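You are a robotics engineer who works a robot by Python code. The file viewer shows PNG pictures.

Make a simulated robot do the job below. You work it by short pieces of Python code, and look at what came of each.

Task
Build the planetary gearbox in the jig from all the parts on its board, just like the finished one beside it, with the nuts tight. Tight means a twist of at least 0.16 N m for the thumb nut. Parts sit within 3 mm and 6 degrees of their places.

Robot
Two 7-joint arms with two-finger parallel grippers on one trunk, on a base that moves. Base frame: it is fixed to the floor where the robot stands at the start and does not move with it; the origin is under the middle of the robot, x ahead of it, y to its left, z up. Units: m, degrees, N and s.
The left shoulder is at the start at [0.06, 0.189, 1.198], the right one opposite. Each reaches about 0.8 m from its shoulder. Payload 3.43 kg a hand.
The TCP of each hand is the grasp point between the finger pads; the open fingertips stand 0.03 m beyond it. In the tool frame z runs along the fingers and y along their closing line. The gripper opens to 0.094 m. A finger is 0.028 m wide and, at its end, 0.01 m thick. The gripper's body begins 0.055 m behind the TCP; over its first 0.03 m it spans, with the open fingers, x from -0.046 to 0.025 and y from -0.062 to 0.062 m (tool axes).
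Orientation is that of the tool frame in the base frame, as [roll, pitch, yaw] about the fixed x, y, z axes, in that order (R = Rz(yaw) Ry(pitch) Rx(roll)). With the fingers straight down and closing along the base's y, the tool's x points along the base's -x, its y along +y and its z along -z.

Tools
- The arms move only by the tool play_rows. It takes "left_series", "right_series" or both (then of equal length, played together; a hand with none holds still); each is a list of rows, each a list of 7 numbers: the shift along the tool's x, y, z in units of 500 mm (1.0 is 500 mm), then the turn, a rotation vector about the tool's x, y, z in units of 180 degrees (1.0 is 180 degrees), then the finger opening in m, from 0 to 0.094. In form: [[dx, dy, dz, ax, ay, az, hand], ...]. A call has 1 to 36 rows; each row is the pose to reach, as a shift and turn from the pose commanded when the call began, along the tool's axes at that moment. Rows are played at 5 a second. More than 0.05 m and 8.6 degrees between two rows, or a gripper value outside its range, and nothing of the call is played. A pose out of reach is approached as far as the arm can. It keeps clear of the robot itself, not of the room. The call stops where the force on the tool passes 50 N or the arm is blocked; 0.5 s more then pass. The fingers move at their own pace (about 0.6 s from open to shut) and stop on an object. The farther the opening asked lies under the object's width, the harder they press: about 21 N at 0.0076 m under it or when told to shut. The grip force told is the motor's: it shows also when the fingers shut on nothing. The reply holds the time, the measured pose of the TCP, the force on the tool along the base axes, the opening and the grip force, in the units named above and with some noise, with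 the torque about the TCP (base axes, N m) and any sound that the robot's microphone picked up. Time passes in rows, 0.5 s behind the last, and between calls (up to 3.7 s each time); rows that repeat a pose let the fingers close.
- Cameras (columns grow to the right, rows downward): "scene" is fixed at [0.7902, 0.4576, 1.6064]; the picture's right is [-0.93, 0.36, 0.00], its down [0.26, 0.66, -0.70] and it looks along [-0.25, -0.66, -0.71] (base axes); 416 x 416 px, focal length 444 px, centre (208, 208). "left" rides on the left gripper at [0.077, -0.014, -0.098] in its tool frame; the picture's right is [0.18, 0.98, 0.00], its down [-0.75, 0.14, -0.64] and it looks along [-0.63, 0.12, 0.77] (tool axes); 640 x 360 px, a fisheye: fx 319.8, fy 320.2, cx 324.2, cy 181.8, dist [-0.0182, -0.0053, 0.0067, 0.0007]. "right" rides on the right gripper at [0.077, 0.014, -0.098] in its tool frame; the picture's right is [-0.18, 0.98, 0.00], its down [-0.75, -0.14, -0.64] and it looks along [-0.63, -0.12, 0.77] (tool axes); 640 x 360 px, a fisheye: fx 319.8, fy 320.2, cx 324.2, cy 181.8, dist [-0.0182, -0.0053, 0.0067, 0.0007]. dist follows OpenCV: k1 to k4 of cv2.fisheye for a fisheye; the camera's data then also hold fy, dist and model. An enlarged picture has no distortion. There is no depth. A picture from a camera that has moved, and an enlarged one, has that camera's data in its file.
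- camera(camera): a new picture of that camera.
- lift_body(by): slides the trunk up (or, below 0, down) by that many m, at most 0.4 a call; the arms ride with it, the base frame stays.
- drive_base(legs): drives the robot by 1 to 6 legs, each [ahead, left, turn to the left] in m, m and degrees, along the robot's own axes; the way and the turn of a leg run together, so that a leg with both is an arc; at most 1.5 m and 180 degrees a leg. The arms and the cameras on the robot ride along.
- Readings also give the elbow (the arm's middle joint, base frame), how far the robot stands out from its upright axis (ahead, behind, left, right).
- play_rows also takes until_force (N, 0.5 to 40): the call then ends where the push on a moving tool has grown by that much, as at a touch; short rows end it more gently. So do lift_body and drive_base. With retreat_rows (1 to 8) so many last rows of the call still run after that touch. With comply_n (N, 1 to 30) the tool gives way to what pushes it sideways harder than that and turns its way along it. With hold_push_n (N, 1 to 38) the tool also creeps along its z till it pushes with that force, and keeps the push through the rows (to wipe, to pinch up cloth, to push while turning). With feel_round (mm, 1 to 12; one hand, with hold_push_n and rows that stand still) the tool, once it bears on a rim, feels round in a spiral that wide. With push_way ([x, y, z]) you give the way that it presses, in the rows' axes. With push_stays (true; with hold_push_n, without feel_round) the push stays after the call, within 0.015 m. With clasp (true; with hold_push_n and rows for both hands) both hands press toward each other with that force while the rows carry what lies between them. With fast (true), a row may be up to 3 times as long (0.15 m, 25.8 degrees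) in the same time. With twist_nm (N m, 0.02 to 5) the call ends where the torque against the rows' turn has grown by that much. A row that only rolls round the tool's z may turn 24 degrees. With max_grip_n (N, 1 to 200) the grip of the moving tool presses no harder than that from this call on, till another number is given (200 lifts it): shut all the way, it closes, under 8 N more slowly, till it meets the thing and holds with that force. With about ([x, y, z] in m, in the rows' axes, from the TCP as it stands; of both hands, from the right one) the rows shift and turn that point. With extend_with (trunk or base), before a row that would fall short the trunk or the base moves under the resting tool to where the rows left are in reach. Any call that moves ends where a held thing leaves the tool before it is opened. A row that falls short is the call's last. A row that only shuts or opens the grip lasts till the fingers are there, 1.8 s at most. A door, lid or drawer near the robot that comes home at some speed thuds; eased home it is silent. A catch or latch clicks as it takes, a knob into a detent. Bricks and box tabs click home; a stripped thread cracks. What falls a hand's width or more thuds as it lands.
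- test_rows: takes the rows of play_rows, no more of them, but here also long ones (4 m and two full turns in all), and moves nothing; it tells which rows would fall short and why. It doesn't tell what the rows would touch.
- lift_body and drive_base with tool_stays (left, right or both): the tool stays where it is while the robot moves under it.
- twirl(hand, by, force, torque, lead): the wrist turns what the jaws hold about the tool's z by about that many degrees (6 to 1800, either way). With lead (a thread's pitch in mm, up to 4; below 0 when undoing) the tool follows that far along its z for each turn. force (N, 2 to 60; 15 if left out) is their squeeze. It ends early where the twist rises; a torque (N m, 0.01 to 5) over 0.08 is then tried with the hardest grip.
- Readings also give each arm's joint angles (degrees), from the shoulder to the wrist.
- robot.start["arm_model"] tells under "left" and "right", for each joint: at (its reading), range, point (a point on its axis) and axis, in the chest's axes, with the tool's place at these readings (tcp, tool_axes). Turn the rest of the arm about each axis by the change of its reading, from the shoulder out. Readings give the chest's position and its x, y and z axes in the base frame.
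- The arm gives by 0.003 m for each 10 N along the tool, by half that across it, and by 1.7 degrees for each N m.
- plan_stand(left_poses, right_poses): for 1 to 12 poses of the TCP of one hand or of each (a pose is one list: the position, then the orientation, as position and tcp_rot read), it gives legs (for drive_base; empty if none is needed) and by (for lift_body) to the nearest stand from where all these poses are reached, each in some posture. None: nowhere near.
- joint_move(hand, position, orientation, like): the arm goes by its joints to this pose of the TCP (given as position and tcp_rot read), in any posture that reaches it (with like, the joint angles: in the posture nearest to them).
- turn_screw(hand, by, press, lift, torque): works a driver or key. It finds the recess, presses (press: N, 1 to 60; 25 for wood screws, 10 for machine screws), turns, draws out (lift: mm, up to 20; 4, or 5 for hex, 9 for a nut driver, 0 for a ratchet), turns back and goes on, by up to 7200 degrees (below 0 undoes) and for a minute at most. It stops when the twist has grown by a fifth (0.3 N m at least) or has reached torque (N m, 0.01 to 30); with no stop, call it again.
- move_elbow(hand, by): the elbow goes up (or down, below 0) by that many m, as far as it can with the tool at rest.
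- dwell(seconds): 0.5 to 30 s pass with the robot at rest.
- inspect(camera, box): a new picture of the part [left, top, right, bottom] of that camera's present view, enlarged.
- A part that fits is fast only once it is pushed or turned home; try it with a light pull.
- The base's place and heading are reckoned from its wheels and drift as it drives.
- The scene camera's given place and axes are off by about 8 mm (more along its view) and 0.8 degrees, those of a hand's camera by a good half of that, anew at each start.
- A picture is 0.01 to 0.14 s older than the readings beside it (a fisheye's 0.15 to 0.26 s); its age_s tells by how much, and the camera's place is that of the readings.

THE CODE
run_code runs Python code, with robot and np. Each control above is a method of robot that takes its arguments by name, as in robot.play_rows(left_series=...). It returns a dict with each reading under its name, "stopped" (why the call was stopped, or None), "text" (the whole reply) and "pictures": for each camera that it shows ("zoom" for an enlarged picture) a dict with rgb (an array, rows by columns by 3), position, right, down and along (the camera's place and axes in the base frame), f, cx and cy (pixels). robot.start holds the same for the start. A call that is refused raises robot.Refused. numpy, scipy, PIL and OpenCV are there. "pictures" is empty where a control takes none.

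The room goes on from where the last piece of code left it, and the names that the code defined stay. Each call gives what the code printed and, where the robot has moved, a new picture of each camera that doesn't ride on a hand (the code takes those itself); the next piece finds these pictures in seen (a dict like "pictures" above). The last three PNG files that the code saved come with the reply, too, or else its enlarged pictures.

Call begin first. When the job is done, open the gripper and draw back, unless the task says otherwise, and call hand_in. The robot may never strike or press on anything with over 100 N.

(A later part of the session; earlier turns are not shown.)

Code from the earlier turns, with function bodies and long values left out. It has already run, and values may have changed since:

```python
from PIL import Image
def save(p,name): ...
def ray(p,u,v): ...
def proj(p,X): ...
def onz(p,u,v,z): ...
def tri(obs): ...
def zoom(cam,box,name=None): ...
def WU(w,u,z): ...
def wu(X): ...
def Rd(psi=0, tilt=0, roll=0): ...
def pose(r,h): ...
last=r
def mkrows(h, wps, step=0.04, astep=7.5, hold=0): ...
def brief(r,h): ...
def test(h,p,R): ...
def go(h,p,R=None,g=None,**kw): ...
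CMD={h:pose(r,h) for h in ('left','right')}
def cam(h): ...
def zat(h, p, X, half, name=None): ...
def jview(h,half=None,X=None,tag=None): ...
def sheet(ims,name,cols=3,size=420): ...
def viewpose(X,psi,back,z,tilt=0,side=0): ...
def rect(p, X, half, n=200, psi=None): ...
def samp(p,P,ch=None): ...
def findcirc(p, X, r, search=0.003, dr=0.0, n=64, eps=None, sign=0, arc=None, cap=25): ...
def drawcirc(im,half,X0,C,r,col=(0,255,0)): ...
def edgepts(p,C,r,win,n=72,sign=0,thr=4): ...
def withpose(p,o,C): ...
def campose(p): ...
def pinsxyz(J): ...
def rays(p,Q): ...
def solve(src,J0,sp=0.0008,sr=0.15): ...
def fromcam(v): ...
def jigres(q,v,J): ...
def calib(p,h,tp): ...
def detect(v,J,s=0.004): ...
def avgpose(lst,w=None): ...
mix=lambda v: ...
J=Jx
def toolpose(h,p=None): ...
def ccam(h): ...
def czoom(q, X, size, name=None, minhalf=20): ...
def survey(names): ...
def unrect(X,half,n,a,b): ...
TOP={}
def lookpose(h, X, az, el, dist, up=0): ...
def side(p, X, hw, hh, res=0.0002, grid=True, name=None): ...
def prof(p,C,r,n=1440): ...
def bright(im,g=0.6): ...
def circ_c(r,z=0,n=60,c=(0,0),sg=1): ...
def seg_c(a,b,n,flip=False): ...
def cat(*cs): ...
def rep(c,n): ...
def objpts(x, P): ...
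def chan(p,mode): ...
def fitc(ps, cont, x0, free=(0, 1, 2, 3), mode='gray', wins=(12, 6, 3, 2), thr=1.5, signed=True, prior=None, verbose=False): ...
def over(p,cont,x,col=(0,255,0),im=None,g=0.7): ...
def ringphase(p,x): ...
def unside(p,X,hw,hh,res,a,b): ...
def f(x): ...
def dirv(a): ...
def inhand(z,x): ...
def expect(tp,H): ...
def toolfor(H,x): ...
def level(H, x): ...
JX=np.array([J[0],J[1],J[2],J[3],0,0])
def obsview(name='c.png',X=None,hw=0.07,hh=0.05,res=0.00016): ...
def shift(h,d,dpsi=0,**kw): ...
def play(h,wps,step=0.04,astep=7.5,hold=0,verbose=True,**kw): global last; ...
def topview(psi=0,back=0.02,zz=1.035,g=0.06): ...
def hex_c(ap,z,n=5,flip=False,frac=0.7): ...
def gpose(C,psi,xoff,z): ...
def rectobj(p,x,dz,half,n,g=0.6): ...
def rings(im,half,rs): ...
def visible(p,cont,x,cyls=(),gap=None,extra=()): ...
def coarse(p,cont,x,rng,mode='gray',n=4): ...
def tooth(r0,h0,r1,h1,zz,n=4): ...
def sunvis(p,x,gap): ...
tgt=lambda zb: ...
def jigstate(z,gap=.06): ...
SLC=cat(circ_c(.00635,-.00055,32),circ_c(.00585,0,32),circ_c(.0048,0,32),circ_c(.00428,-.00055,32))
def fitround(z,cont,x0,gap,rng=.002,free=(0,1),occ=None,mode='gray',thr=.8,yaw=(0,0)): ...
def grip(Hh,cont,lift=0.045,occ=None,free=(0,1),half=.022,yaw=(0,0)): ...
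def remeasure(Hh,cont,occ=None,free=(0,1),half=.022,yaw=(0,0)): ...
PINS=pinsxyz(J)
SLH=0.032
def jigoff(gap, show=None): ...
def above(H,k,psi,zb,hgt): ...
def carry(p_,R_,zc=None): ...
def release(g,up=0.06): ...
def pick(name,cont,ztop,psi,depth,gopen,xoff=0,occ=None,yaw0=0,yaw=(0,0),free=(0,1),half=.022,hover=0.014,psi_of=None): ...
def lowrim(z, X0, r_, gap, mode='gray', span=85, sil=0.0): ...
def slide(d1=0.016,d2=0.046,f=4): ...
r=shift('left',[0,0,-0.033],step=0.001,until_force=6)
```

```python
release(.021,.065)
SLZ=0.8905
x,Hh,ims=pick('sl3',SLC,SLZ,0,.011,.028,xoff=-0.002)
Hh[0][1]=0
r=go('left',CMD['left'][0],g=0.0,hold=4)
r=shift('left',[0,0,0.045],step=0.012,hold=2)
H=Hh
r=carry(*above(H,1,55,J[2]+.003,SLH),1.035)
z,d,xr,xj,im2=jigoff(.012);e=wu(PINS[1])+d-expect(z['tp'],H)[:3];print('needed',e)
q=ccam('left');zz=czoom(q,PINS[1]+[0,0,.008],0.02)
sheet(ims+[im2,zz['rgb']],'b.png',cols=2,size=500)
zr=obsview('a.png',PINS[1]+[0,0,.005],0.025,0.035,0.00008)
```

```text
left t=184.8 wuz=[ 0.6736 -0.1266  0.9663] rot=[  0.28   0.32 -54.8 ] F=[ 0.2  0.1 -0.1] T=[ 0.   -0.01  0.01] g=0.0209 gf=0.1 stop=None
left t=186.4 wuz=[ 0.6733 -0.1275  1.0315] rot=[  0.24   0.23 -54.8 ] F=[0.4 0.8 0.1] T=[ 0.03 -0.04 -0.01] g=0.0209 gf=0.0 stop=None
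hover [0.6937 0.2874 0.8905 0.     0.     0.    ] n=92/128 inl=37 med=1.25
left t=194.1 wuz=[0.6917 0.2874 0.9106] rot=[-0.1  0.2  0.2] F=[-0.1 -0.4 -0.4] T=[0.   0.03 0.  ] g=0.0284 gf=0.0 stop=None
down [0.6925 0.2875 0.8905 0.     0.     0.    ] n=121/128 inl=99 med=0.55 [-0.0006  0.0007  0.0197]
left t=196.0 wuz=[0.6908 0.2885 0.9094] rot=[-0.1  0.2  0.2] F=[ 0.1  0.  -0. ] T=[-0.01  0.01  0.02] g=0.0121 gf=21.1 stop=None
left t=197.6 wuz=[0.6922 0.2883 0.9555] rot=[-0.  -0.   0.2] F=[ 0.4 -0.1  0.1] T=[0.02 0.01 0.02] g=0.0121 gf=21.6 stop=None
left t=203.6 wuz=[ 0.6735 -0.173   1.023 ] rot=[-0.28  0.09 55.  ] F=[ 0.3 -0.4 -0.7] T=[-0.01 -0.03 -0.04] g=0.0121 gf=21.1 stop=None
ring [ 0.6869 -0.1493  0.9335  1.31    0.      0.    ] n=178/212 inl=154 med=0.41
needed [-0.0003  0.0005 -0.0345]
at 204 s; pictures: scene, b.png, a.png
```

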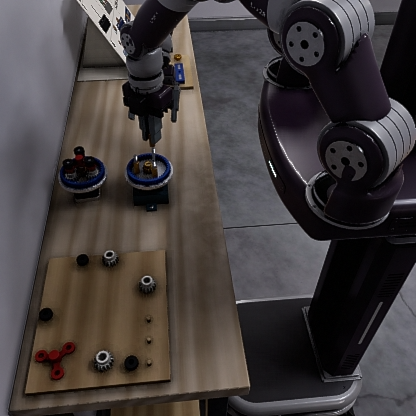

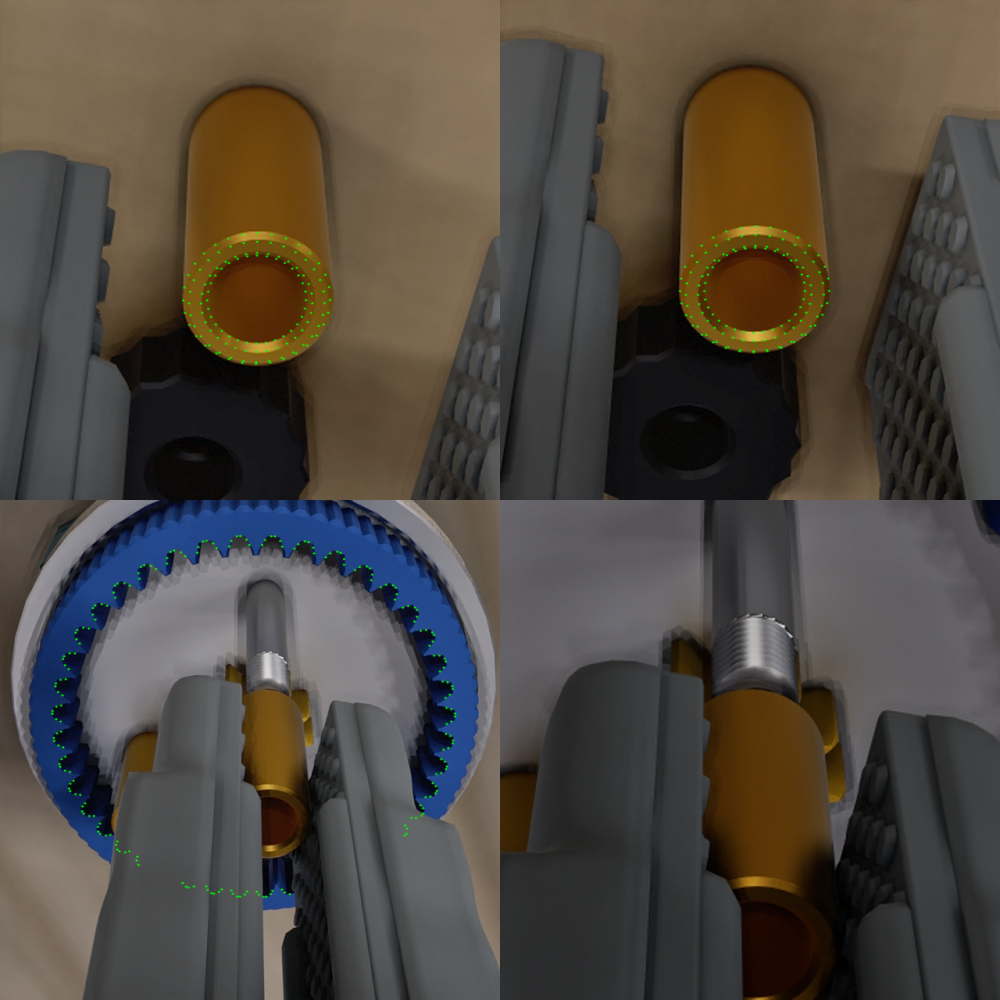

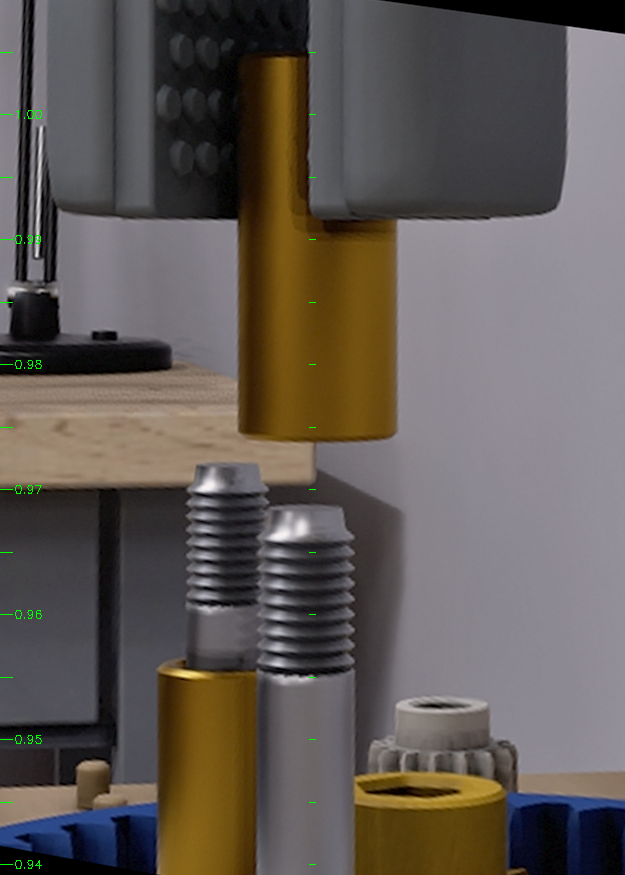

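```python
X0=PINS[1]+WU(*d)+[0,0,.0057+.0005]
x,info,c=lowrim(zz,X0,.00635,.012,'gold');e=wu(X0)-x[:3];print(x,info,'needed',e)
dd=PINS[1]-zr['position'];dd[2]=0;dd/=np.linalg.norm(dd);rt=wu([dd[1],-dd[0],0]);print(rt,e@rt)
im=over(zz,c,x);over(zz,circ_c(.004,-.0135,40),np.r_[wu(PINS[1])+d,0,0,0],(255,0,0),im)
Image.fromarray(im).save('a.png')
```

```text
[ 0.6744 -0.1728  0.9756  0.      0.      0.    ] n=24/24 inl=21 med=0.29 needed [-0.0008 -0.      0.    ]
[ 0.9898 -0.1422  0.    ] -0.0007602522325177088
at 204 s; pictures: a.png
```

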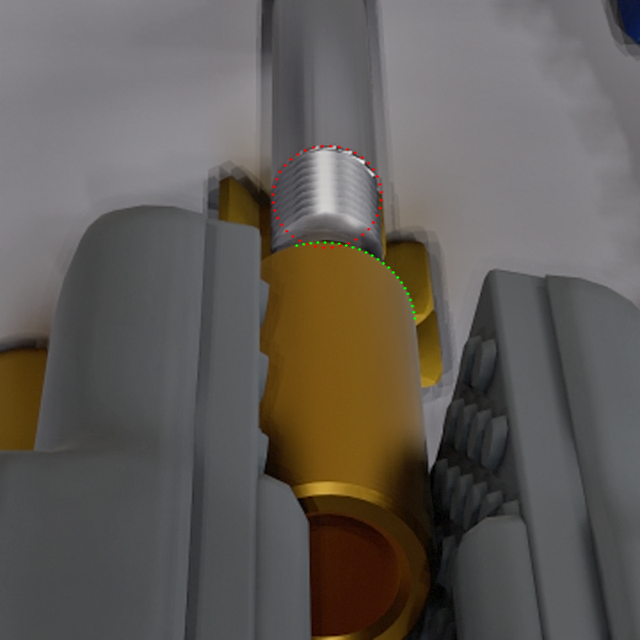

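```python
def mforce(r,h='left'): return wu(r.get(h+'_mean force',r[h+'_force']))
def slide(stages,f=5,step=0.001):
    cor=np.zeros(2)
    for s_ in stages:
        r=shift('left',[cor[0],cor[1],-s_],step=step,until_force=f,hold=3 if s_<0.032 else 0)
        if r['stopped']: return r
        F=mforce(r);cor=F[:2]*0.0002 if np.hypot(*F[:2])>0.9 else np.zeros(2)
    return r
shift('left',[-0.00085,0.0,0],hold=1)
r=slide([.012,.005,.01,.02,.014])
print(wu(CMD['left'][0]))
```

```text
left t=204.1 wuz=[ 0.6723 -0.1732  1.0244] rot=[-0.28  0.09 55.  ] F=[0.1 0.3 0.1] T=[-0.04 -0.    0.01] g=0.0121 gf=21.1 stop=None
left t=207.2 wuz=[ 0.6736 -0.1737  1.0116] rot=[-0.28  0.09 55.  ] F=[ 0.3  0.  -0.3] T=[ 0.01 -0.01  0.04] g=0.0121 gf=20.7 stop=None
left t=209.0 wuz=[ 0.6733 -0.1742  1.0062] rot=[-0.28  0.09 55.  ] F=[-0.3  0.  -0.3] T=[ 0.01  0.03 -0.02] g=0.0121 gf=20.9 stop=None
left t=212.4 wuz=[ 0.6728 -0.1741  0.9979] rot=[-0. -0. 55.] F=[-0.  -0.2 -0.2] T=[-0.12 -0.12 -0.01] g=0.0121 gf=21.1 stop=None
left t=217.1 wuz=[ 0.673  -0.1729  0.9785] rot=[-0.05  0.09 55.  ] F=[ 0.7 -2.9  0.4] T=[-0.11 -0.03  0.01] g=0.0121 gf=20.9 stop=None
left t=220.4 wuz=[ 0.6722 -0.1733  0.9675] rot=[ 0.23  0.   55.1 ] F=[-0.6 -0.8 -0.3] T=[-0.02  0.01  0.  ] g=0.0121 gf=20.7 stop=stopped in row 14 (left hand): the force on the tool changed by as much as was asked; the commanded 
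[ 0.6731 -0.1745  0.9676]
at 220 s; pictures: scene
```

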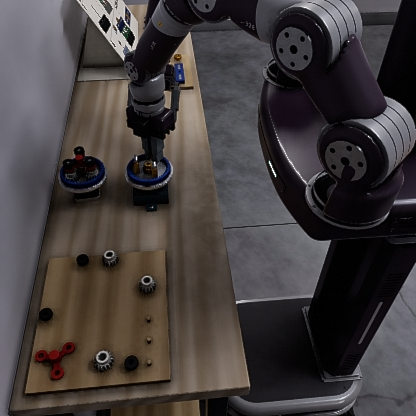

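```python
release(.021,.065)
z=topview();ZT=z
xj,xr=jigstate(z)
def sunstate(z,xj):
    x0=np.r_[xj[:2],.9426,.5,0,0];ex=[(P,.0066,.9,.95) for P in PINS]+[(P,.0042,.9,.97) for P in PINS]
    c=visible(z,sunvis(z,x0,.06),x0,extra=ex);x0=coarse(z,c,x0,[(.0005,2),(.0005,2),(.001,2),(8,8)])
    xsun,info=fitc(z,c,x0,free=(0,1,3),signed=False,wins=(3,2),thr=.8);print('sun',xsun,info);return xsun,c
xsun,c=sunstate(z,xj)
Image.fromarray(over(z,c,xsun)).save('a.png')
PLZ=0.8835
go('left',WU(0.70,0.05,1.03),Rd(0),g=0.036)
r=go('left',*gpose(TOP['planetB'],0,0.0,0.93),g=0.036,hold=3)
q=ccam('left');z=czoom(q,TOP['planetB']-[0,0,.010],0.024,'b.png');ZS=z
x0=np.r_[wu(TOP['planetB'])[:2],PLZ,0,0,0]
x,info,c=fitround(z,circ_c(.00685,0,48),x0,.036,.003);print(x,info)
sheet([rings(rectobj(z,x,dz,.02,700),.02,[.00685,.0105,.0125,.017]) for dz in (0,-.009)],'c.png',cols=2,size=700)
```

```text
left t=221.6 wuz=[ 0.6722 -0.1733  0.9675] rot=[ 0.23  0.   55.1 ] F=[ 0.2 -0.3  0. ] T=[ 0.03 -0.02 -0.01] g=0.021 gf=0.0 stop=None
left t=223.2 wuz=[ 0.6736 -0.1741  1.0327] rot=[ 0.23  0.   55.1 ] F=[0.8 1.6 0.2] T=[-0.01  0.03 -0.03] g=0.021 gf=0.0 stop=None
left t=225.4 wuz=[ 0.6673 -0.1492  1.0341] rot=[-0.  -0.3 -0. ] F=[0.3 0.  0.1] T=[0.01 0.01 0.01] g=0.0599 gf=0.1 stop=None
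jig [ 0.687  -0.1499  0.9692  0.7034  0.      0.    ] n=72/72 inl=71 med=0.28
ring [ 0.6873 -0.1496  0.9328  0.9449  0.0767  0.0073] n=220/227 inl=219 med=0.34
sun [ 0.6866 -0.1498  0.9436  0.4162  0.      0.    ] n=206/220 inl=178 med=0.41
left t=227.2 wuz=[0.698  0.052  1.0302] rot=[-0.  -0.2 -0. ] F=[ 0.1 -0.4 -0.7] T=[ 0.02 -0.03  0.01] g=0.0361 gf=0.0 stop=None
left t=228.7 wuz=[0.6959 0.1306 0.9306] rot=[ 0.1 -0.2  0. ] F=[ 0.2  0.3 -0.3] T=[-0.01  0.01  0.  ] g=0.0361 gf=0.1 stop=None
[0.6961 0.1285 0.8835 0.     0.     0.    ] n=48/48 inl=39 med=0.69
at 229 s; pictures: scene, a.png, b.png, c.png
```

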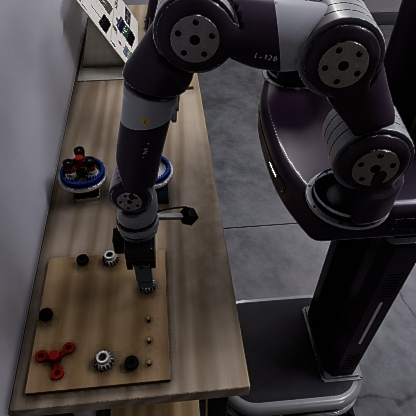

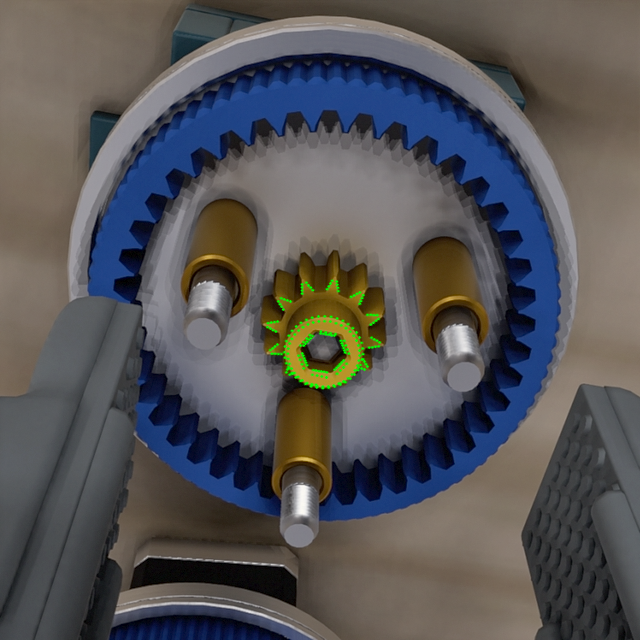

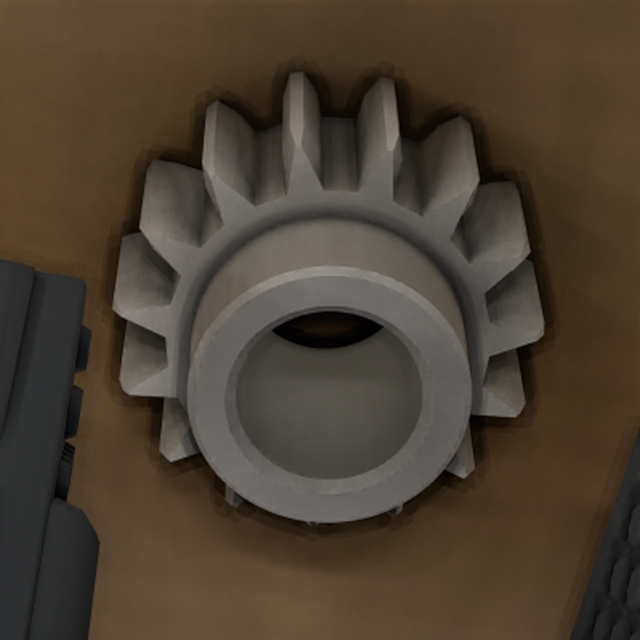

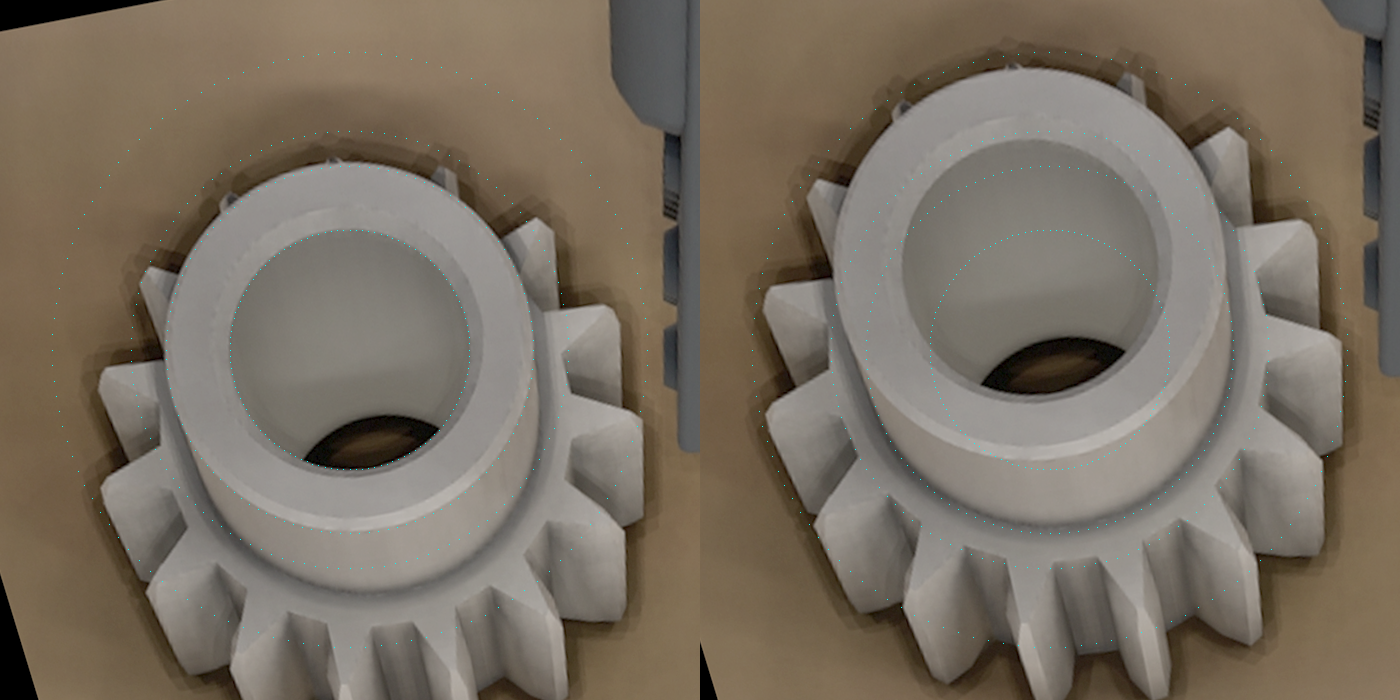

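```python
PLC=cat(circ_c(.00685,-.0008,48),circ_c(.0105,-.0007,48),rep(tooth(.0127,.00135,.0152,.0004,-.009,5),15),rep(seg_c((.0125*np.cos(np.radians(8)),.0125*np.sin(np.radians(8)),-.009),(.0125*np.cos(np.radians(16)),.0125*np.sin(np.radians(16)),-.009),2),15))
def plvis(p,x,gap):
    top=PLC[0][:,2]>-.002
    return cat(visible(p,(PLC[0][top],PLC[1][top]),x,(),gap),visible(p,(PLC[0][~top],PLC[1][~top]),x,[(0,0,.0106,-.009,-.0005)],gap))
PLZ=0.8842
x,info,c=fitround(ZS,PLC,np.r_[x[:2],PLZ,0,0,0],.036,.001,(0,1,3),plvis,yaw=(12,12));print(x,info)
print(fitc(ZS,c,x,free=(0,1,2,3),signed=False,wins=(3,2),thr=.8))
print(fitc(ZS,c,x,free=range(6),signed=False,wins=(3,2),thr=.8))
Image.fromarray(over(ZS,c,x)).save('a.png')
```

```text
[0.6963 0.1285 0.8842 7.1905 0.     0.    ] n=228/232 inl=188 med=0.52
(array([0.6961, 0.1285, 0.8845, 7.2083, 0.    , 0.    ]), 'n=229/232 inl=194 med=0.52')
(array([0.6961, 0.1285, 0.8845, 7.2522, 0.1062, 0.2473]), 'n=230/232 inl=195 med=0.45')
at 229 s; pictures: a.png
```

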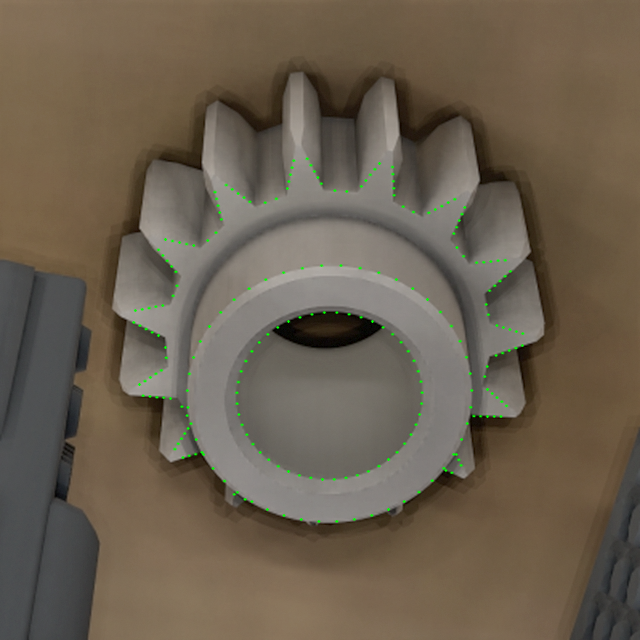

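```python
def wrap(a,p): return (a+p/2)%p-p/2
def pickplanet(name,direct=False):
    X=TOP[name].copy();X[2]=PLZ;x=np.r_[wu(X),0,0,0];hover=.014
    pp,R=gpose(X,0,0,PLZ+.03+hover)
    if not direct:
        go('left',np.r_[(CMD['left'][0][:2]*.6+pp[:2]*.4),max(1.02,CMD['left'][0][2])],R,g=.036,verbose=False)
        go('left',np.r_[pp[:2],0.98],R,verbose=False)
    go('left',pp,R,g=.036,step=.02,hold=3,verbose=False)
    q=ccam('left');z=czoom(q,X-[0,0,.01],.024)
    x,info,c=fitround(z,PLC,x,.036,.003,(0,1,2,3),plvis,yaw=(12,8));print('hover',x,info);im0=over(z,c,x)
    off=CMD['left'][0]-z['tp'][0];psi=wrap(x[3]-1.05,24)
    pp,R=gpose(WU(*x[:3]),psi,0,x[2]+.03+hover);pp=pp+off
    go('left',pp,R,verbose=False)
    go('left',pp-[0,0,hover+.006],step=0.008,hold=2,until_force=5)
    q=ccam('left');z=czoom(q,WU(*x[:3])-[0,0,.008],.024)
    x,info,c=fitround(z,PLC,x,.036,.002,(0,1,2,3),plvis);Hh=inhand(z,x);print('down',x,info,Hh[0])
    dv=np.array([0,Hh[0][1],Hh[0][2]-0.0226])
    go('left',CMD['left'][0]+CMD['left'][1].apply(dv),hold=2,verbose=False);Hh=(Hh[0]-dv,Hh[1])
    H,im,ZH=grip(Hh,PLC,.03,plvis,(0,1,2,3),.024,yaw=(3,3))
    x=expect(ZH['tp'],H);x6,info=fitc(ZH,plvis(ZH,x,last['left_gripper_width']),x,free=range(6),signed=False,wins=(3,2),thr=.8);print('6dof',x6,info)
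    return H,[im0,over(z,c,expect(z['tp'],inhand(z,np.r_[x6[:3],x6[3:]]))) if False else z['rgb'],im]
H,ims=pickplanet('planetB',True)
PLH=0.024
def planetpose(H,k,psi,zb,yaw=1.05):
    R=Rd(psi);y=expect((np.zeros(3),R),H)[3];R=Rd(psi+wrap(yaw-y,24))
    X=PINS[k].copy();X[2]=zb+PLH;return X-R.apply(H[0]),R
r=carry(*planetpose(H,0,0,J[2]+.003),1.035)
z,d,xr,xj,im2=jigoff(.02);xe=expect(z['tp'],H);e=wu(PINS[0])+d-xe[:3];print('needed',e,'yaw',wrap(xe[3],24))
sheet(ims+[im2],'b.png',cols=2,size=500)
zr=obsview('a.png',PINS[0]+[0,0,.0],0.03,0.035,0.00008)
```

```text
hover [0.6957 0.1285 0.8839 7.2325 0.     0.    ] n=226/230 inl=185 med=0.59
left t=231.5 wuz=[0.6951 0.1287 0.9082] rot=[0.  0.  6.3] F=[ 0.4 -0.2 -0.5] T=[0.02 0.01 0.02] g=0.0361 gf=0.0 stop=None
down [0.6963 0.1282 0.8835 7.2843 0.     0.    ] n=219/225 inl=172 med=0.60 [-0.0007  0.0001  0.0245]
left t=233.6 wuz=[0.6951 0.1298 0.9065] rot=[0.  0.  6.3] F=[-0.2  0.1  0.6] T=[-0.02 -0.04  0.  ] g=0.0197 gf=20.7 stop=None
left t=234.7 wuz=[0.6948 0.1294 0.936 ] rot=[0.  0.  6.3] F=[ 0.   0.2 -0.2] T=[ 0.01  0.01 -0.05] g=0.0197 gf=20.8 stop=None
held [ 0.6953  0.1288  0.9138  7.3527 -0.0429  0.0659] n=99/103 inl=81 med=0.53 [0.     0.     0.0226]
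6dof [ 0.6953  0.1288  0.9139  7.2881 -0.2411  0.2001] n=97/101 inl=76 med=0.51
left t=239.6 wuz=[ 0.7128 -0.1477  1.0185] rot=[ 0.2 -0.1 -0.1] F=[ 0.  -0.  -0.2] T=[-0.03 -0.02  0.04] g=0.0197 gf=21.1 stop=None
ring [ 0.6875 -0.1496  0.9334  0.7259  0.      0.    ] n=141/229 inl=133 med=0.44
pins [ 0.6873 -0.1498  0.9693  0.581   0.      0.    ] n=61/72 inl=39 med=0.63
needed [ 0.0006 -0.0001 -0.0265] yaw 1.0801475277541108
at 240 s; pictures: scene, b.png, a.png
```

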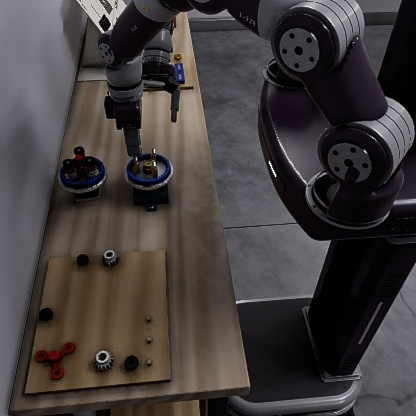

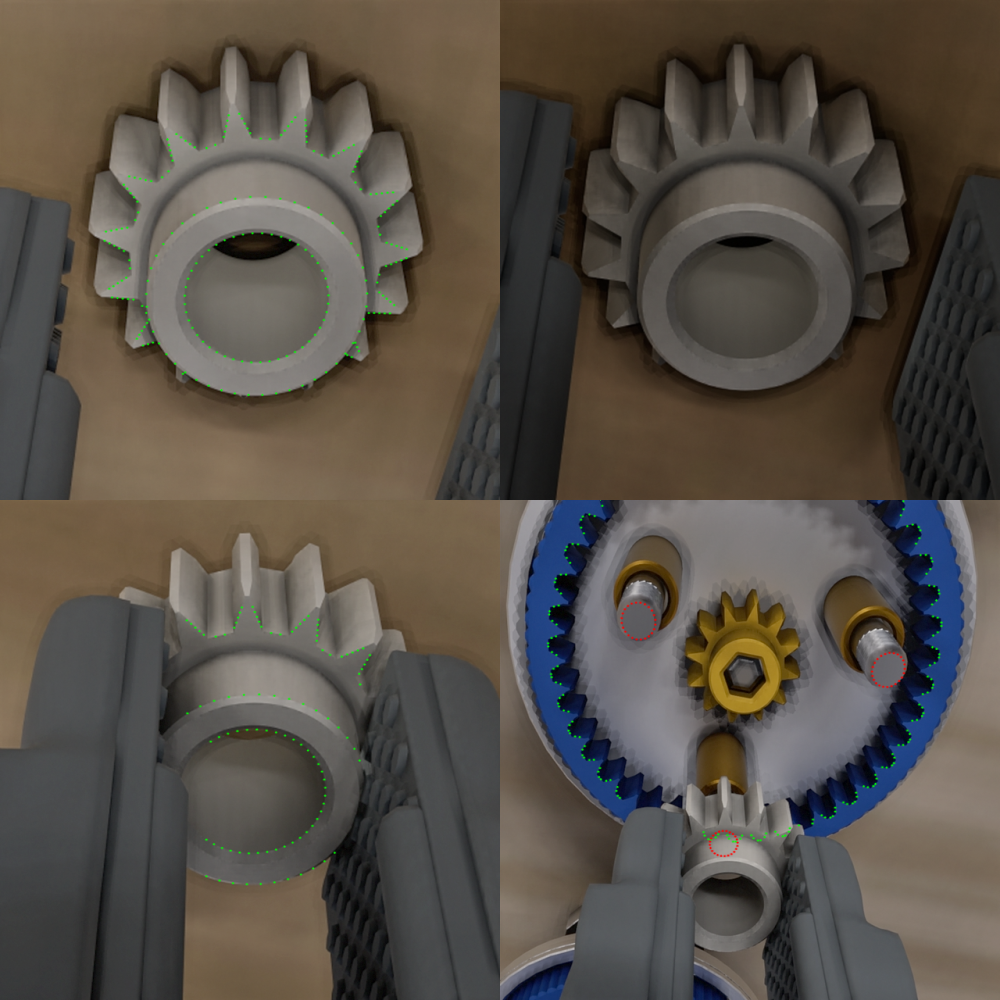

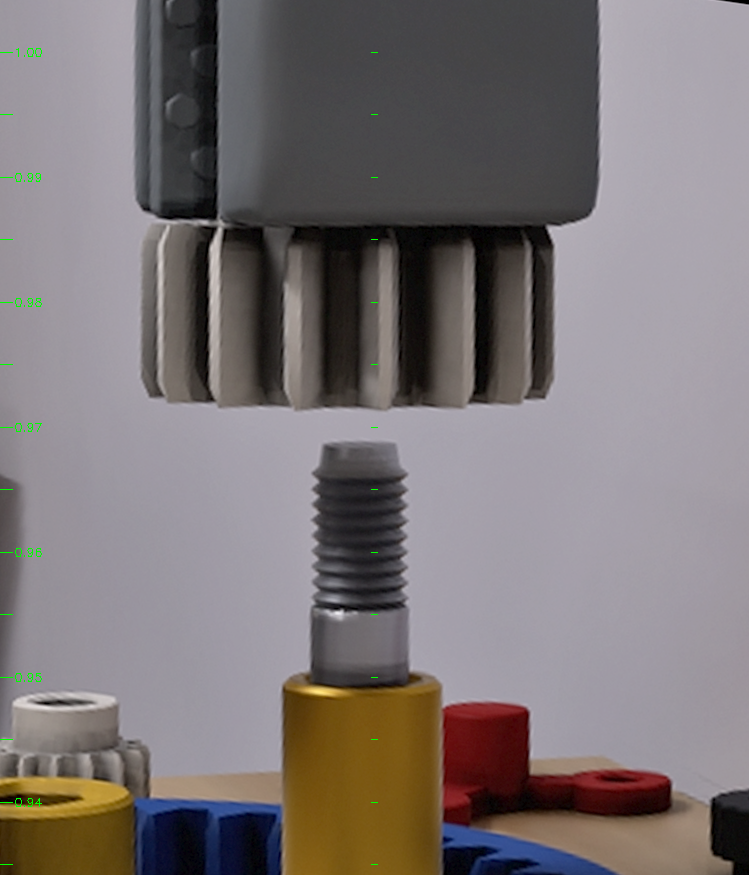

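```python
shift('left',[0.00085,-0.0001,0],hold=1)
r=slide([.017,.008,.010])
z,d,xr,xj,im2=jigoff(.02);xe=expect(z['tp'],H);e=wu(PINS[0])+d-xe[:3];print('needed',e,'yaw',wrap(xe[3],24),xe)
q=ccam('left');zz=czoom(q,PINS[0]+[0,0,-.03],0.032,'b.png')
zr=obsview('a.png',PINS[0]+[0,0,-.025],0.035,0.025,0.00008)
```

```text
left t=240.1 wuz=[ 0.7152 -0.1483  1.0188] rot=[ 0.2 -0.1 -0.1] F=[-0.2 -0.4  0. ] T=[-0.01 -0.01  0.01] g=0.0197 gf=21.1 stop=None
left t=244.3 wuz=[ 0.7147 -0.1485  1.0006] rot=[ 0.2 -0.1 -0.1] F=[-0.3  0.5 -0.1] T=[ 0.01 -0.02  0.  ] g=0.0197 gf=21.0 stop=None
left t=246.7 wuz=[ 0.7147 -0.1479  0.9931] rot=[ 0.2 -0.1 -0.1] F=[0.1 0.2 0. ] T=[-0.01 -0.   -0.01] g=0.0197 gf=21.1 stop=None
left t=249.5 wuz=[ 0.7152 -0.1486  0.9829] rot=[ 0.2 -0.1 -0.1] F=[0.  0.3 0.2] T=[-0.    0.01  0.02] g=0.0197 gf=20.7 stop=None
ring [ 0.687  -0.1497  0.9331  0.7244  0.      0.    ] n=143/208 inl=133 med=0.42
pins [ 0.687 -0.15   0.969  0.581  0.     0.   ] n=70/72 inl=58 med=0.39
needed [-0.001  -0.0003  0.0084] yaw 1.0659422557270215 [ 0.7147 -0.1493  0.9606  1.0659  0.1395  0.0137]
at 250 s; pictures: scene, b.png, a.png
```

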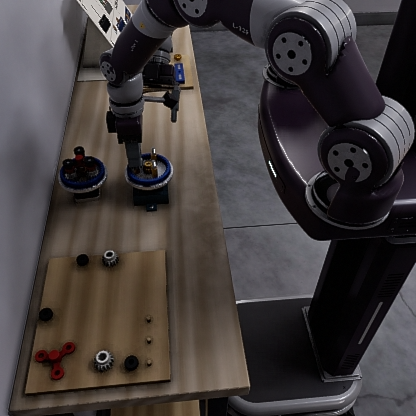

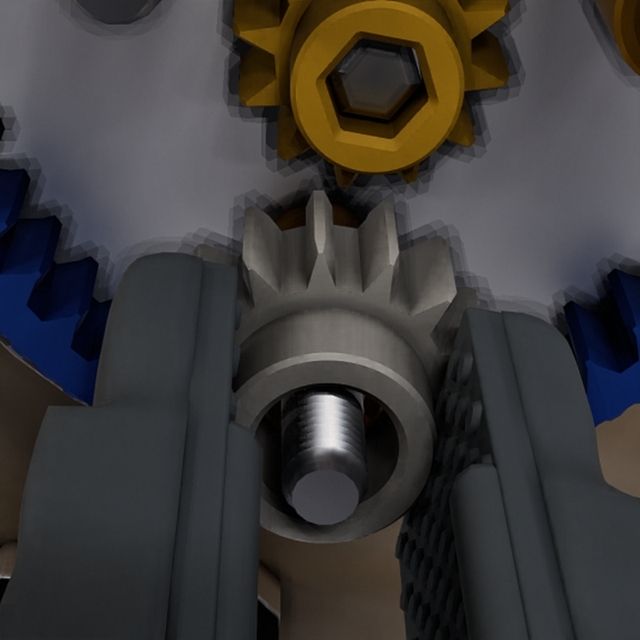

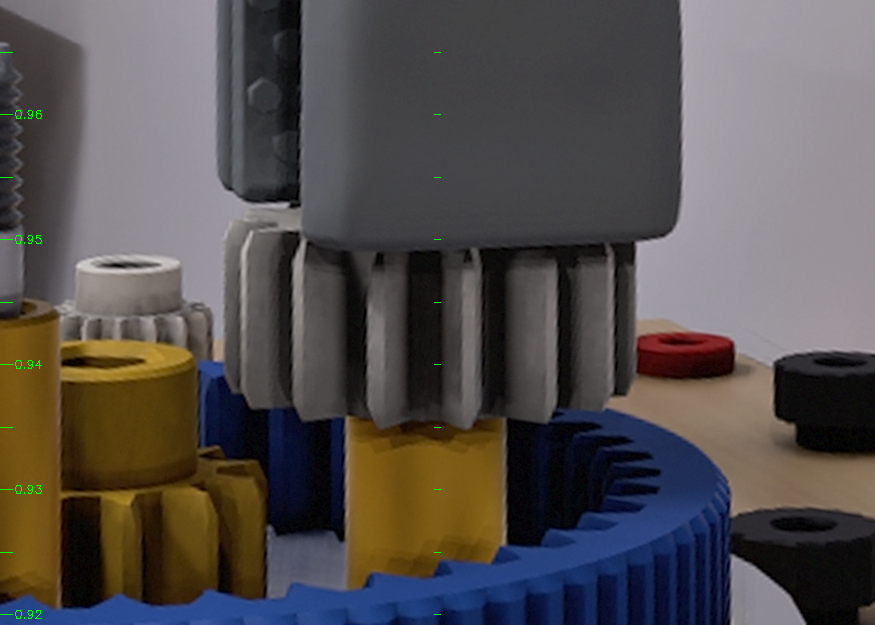

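```python
shift('left',[-0.0004,-0.0002,0],hold=1)
r=slide([.008,.015],f=5)
print(wu(CMD['left'][0]))
zr=obsview('a.png',WU(J[0],J[1],.945),0.06,0.035,0.00012)
```

```text
left t=250.0 wuz=[ 0.7147 -0.1493  0.9827] rot=[ 0.2 -0.1 -0.1] F=[-1.1  1.   0.1] T=[-0.01  0.01 -0.03] g=0.0197 gf=21.1 stop=None
left t=252.4 wuz=[ 0.7143 -0.148   0.9748] rot=[ 0.2 -0.1 -0.1] F=[-0.1  0.3 -0.2] T=[ 0.01  0.01 -0.02] g=0.0197 gf=21.9 stop=None
left t=255.9 wuz=[ 0.7149 -0.1496  0.9637] rot=[ 0.2 -0.1 -0.1] F=[-0.8  0.4 -0.1] T=[ 0.01  0.02 -0.01] g=0.0197 gf=21.0 stop=stopped in row 15 (left hand): the force on the tool changed by as much as was asked; the commanded pos
[ 0.7146 -0.1503  0.9637]
at 256 s; pictures: scene, a.png
```

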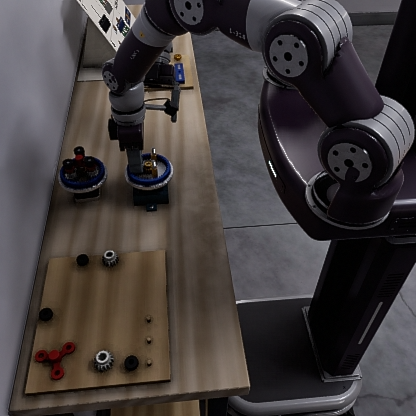

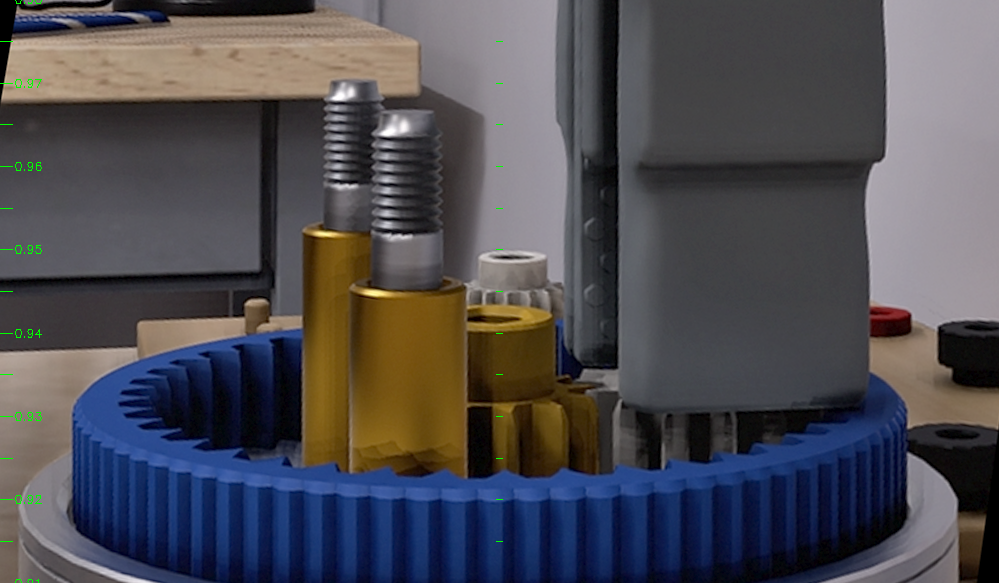

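```python
shift('left',[0,0,0.001],verbose=False)
release(.029,.065)
z=topview();ZT=z
xj,xr=jigstate(z);xsun,c=sunstate(z,xj)
def plstate(z,xj,k):
    P=PINS[k]+WU(*(xj[:3]-JX[:3]));x0=np.r_[wu(P)[:2],.9426,1.0,0,0];ex=[(P,.0066,.9,.95) for P in PINS]+[(P,.0042,.9,.97) for P in PINS]+[(WU(J[0],J[1],0),.008,.9,.9425)]
    c=visible(z,plvis(z,x0,.06),x0,extra=ex);x0=coarse(z,c,x0,[(.0005,2),(.0005,2),(.001,2),(12,12)])
    x,info=fitc(z,c,x0,free=(0,1,2,3),signed=False,wins=(3,2),thr=.8);print('planet',k,x,info);return x,c
xp,cp=plstate(z,xj,0)
Image.fromarray(over(z,cp,xp,(255,0,0),over(z,c,xsun))).save('c.png')
H,ims=pickplanet('planetA')
r=carry(*planetpose(H,2,-48,J[2]+.003),1.035)
z,d,xr,xj,im2=jigoff(.02);xe=expect(z['tp'],H);e=wu(PINS[2])+d-xe[:3];print('needed',e,'yaw',wrap(xe[3],24))
sheet(ims+[im2],'b.png',cols=2,size=500)
zr=obsview('a.png',PINS[2]+[0,0,.0],0.03,0.035,0.00008)
```

```text
left t=257.7 wuz=[ 0.7142 -0.1497  0.9646] rot=[ 0.2 -0.  -0.1] F=[0. 0. 0.] T=[-0.03 -0.01  0.  ] g=0.0291 gf=0.1 stop=None
left t=259.4 wuz=[ 0.7161 -0.1487  1.0297] rot=[ 0.2 -0.  -0.1] F=[ 0.8 -0.7  0.7] T=[-0.01 -0.01  0.01] g=0.0291 gf=0.1 stop=None
left t=260.7 wuz=[ 0.667  -0.1483  1.0357] rot=[ 0.3  0.1 -0.1] F=[-0.2  0.3  0.3] T=[-0.01 -0.01 -0.02] g=0.0597 gf=0.1 stop=None
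jig [ 0.687  -0.1498  0.9692  0.5729  0.      0.    ] n=71/72 inl=63 med=0.49
ring [ 0.6869 -0.1496  0.9337  0.7909  0.0511 -0.0237] n=220/226 inl=217 med=0.33
sun [ 0.6864 -0.1497  0.9436  0.3717  0.      0.    ] n=213/220 inl=188 med=0.42
planet 0 [ 0.7137 -0.149   0.9424  0.9839  0.      0.    ] n=185/190 inl=164 med=0.19
hover [  0.7715   0.0582   0.8839 -11.4719   0.       0.    ] n=227/229 inl=188 med=0.51
left t=266.7 wuz=[0.7707 0.0586 0.9081] rot=[ 0.19  0.12 11.2 ] F=[ 0.5 -0.  -0.1] T=[ 0.01 -0.02  0.  ] g=0.0359 gf=0.0 stop=None
down [  0.7718   0.0579   0.8833 -11.5384   0.       0.    ] n=221/224 inl=171 med=0.50 [-0.0007 -0.0003  0.0246]
left t=268.8 wuz=[0.7721 0.0592 0.9056] rot=[ 0.28  0.23 11.2 ] F=[ 0.2 -0.1  0.8] T=[-0.04 -0.01  0.01] g=0.0197 gf=20.9 stop=None
left t=269.9 wuz=[0.7714 0.0583 0.9343] rot=[ 0.28  0.23 11.2 ] F=[-0.2 -0.  -0. ] T=[0.04 0.01 0.04] g=0.0197 gf=21.0 stop=None
held [  0.7718   0.0575   0.9122 -10.7184   0.0317   0.0253] n=100/101 inl=79 med=0.45 [-0.0003  0.      0.0227]
6dof [  0.7718   0.0575   0.9121 -10.7469  -0.0001  -0.1039] n=100/101 inl=81 med=0.50
left t=274.4 wuz=[ 0.6732 -0.1261  1.0186] rot=[  0.14   0.05 -49.1 ] F=[ 0.  -0.1 -0.3] T=[ 0.01 -0.02 -0.05] g=0.0197 gf=20.9 stop=None
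ring [ 0.6874 -0.1502  0.9326  0.7841  0.      0.    ] n=152/186 inl=135 med=0.40
pins [ 0.6874 -0.1505  0.9685  0.581   0.      0.    ] n=37/44 inl=26 med=0.30
needed [ 0.0004 -0.0007 -0.0277] yaw 0.9006428780378997
at 274 s; pictures: scene, c.png, b.png, a.png
```

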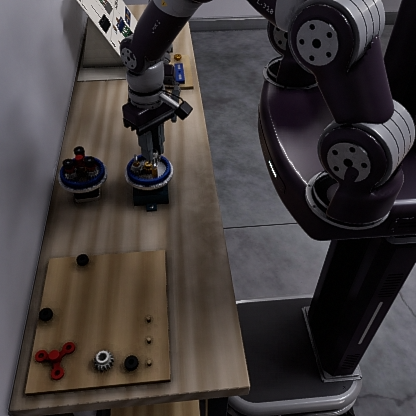

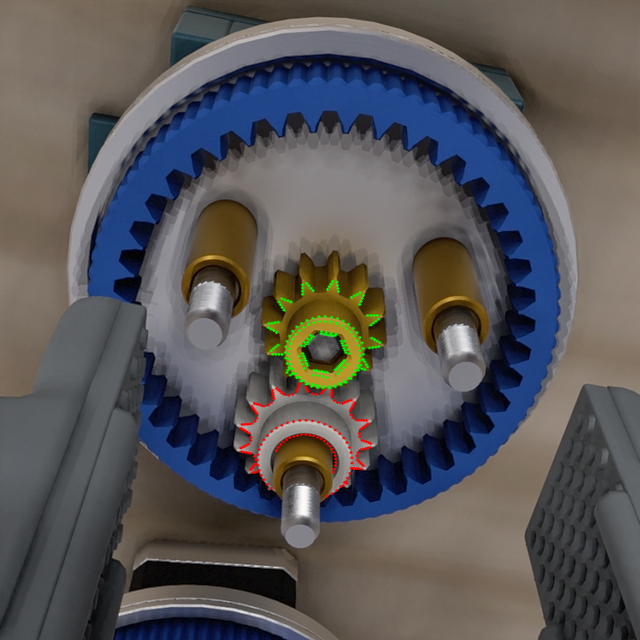

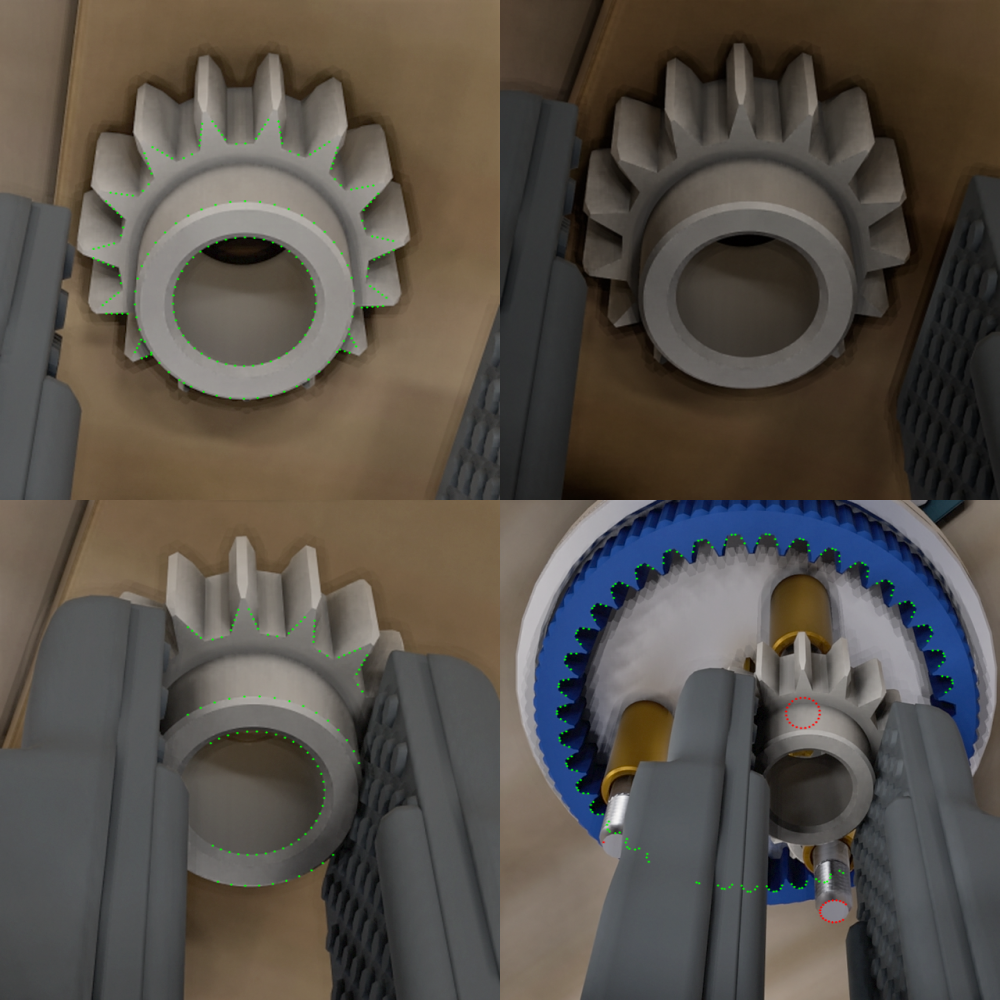

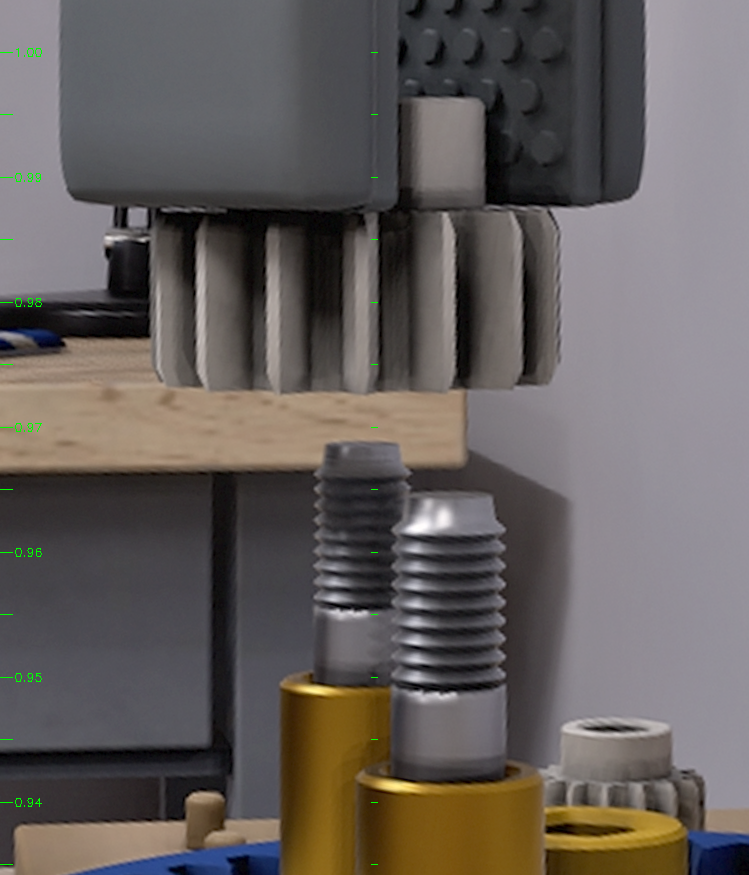

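```python
def recentre(k,H,gap=.02,gain=1.0):
    z,d,xr,xj,im2=jigoff(gap);xe=expect(z['tp'],H);e=wu(PINS[k])+d-xe[:3]
    ye=wrap(1.05+(xr[3]-0.78)-xe[3],24);print('needed',e,'yaw err',ye)
    if np.hypot(*e[:2])>0.0002 and np.hypot(*e[:2])<0.002: shift('left',[gain*e[0],gain*e[1],0],hold=1,verbose=False)
    return e,im2
shift('left',[0.0002,-0.0007,0],hold=1)
r=slide([.018])
e,im=recentre(2,H)
if r['stopped'] is None:
    r=slide([.008,.010])
if r['stopped'] is None:
    e,im=recentre(2,H,gain=.6)
    r=slide([.008,.015],f=5)
print(wu(CMD['left'][0]))
Image.fromarray(im).save('b.png')
zr=obsview('a.png',WU(J[0],J[1],.945),0.06,0.035,0.00012)
```

```text
left t=274.9 wuz=[ 0.6727 -0.1261  1.0193] rot=[  0.14   0.05 -49.1 ] F=[-0.6 -1.  -0.9] T=[ 0.01  0.02 -0.05] g=0.0197 gf=21.6 stop=None
left t=279.3 wuz=[ 0.6736 -0.1259  1.0011] rot=[  0.09  -0.04 -49.1 ] F=[-0.1  0.1 -0.2] T=[ 0.03 -0.    0.01] g=0.0197 gf=20.9 stop=None
ring [ 0.6871 -0.1494  0.9328  0.8491  0.      0.    ] n=145/160 inl=120 med=0.39
pins [ 0.6869 -0.1496  0.9687  0.581   0.      0.    ] n=28/35 inl=25 med=0.32
needed [-0.0002  0.0007 -0.0095] yaw err 0.20191667347737052
left t=282.2 wuz=[ 0.6742 -0.1256  0.9934] rot=[  0.14   0.05 -49.1 ] F=[-0.2 -0.5  1. ] T=[-0.04  0.04 -0.02] g=0.0197 gf=21.1 stop=None
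left t=285.0 wuz=[ 0.6725 -0.1256  0.9826] rot=[  0.14   0.05 -49.1 ] F=[ 0.2 -0.3 -0.1] T=[ 0.01 -0.02 -0.01] g=0.0197 gf=21.0 stop=None
ring [ 0.6871 -0.15    0.9319  0.8275  0.      0.    ] n=130/146 inl=119 med=0.39
pins [ 0.687  -0.1502  0.9677  0.581   0.      0.    ] n=24/24 inl=23 med=0.29
needed [ 0.0003 -0.0008  0.0081] yaw err 0.16263692063516544
left t=287.9 wuz=[ 0.6746 -0.126   0.9754] rot=[  0.14   0.05 -49.1 ] F=[-0.   0.2  0.1] T=[ 0.02  0.01 -0.03] g=0.0197 gf=20.9 stop=None
left t=291.3 wuz=[ 0.6727 -0.1253  0.9646] rot=[  0.14   0.05 -49.1 ] F=[-1.  -0.6 -0.7] T=[ 0.03 -0.   -0.01] g=0.0197 gf=21.1 stop=stopped in row 14 (left hand): the force on the tool changed by as much as was asked; the command
[ 0.6737 -0.1274  0.9646]
at 291 s; pictures: scene, b.png, a.png
```

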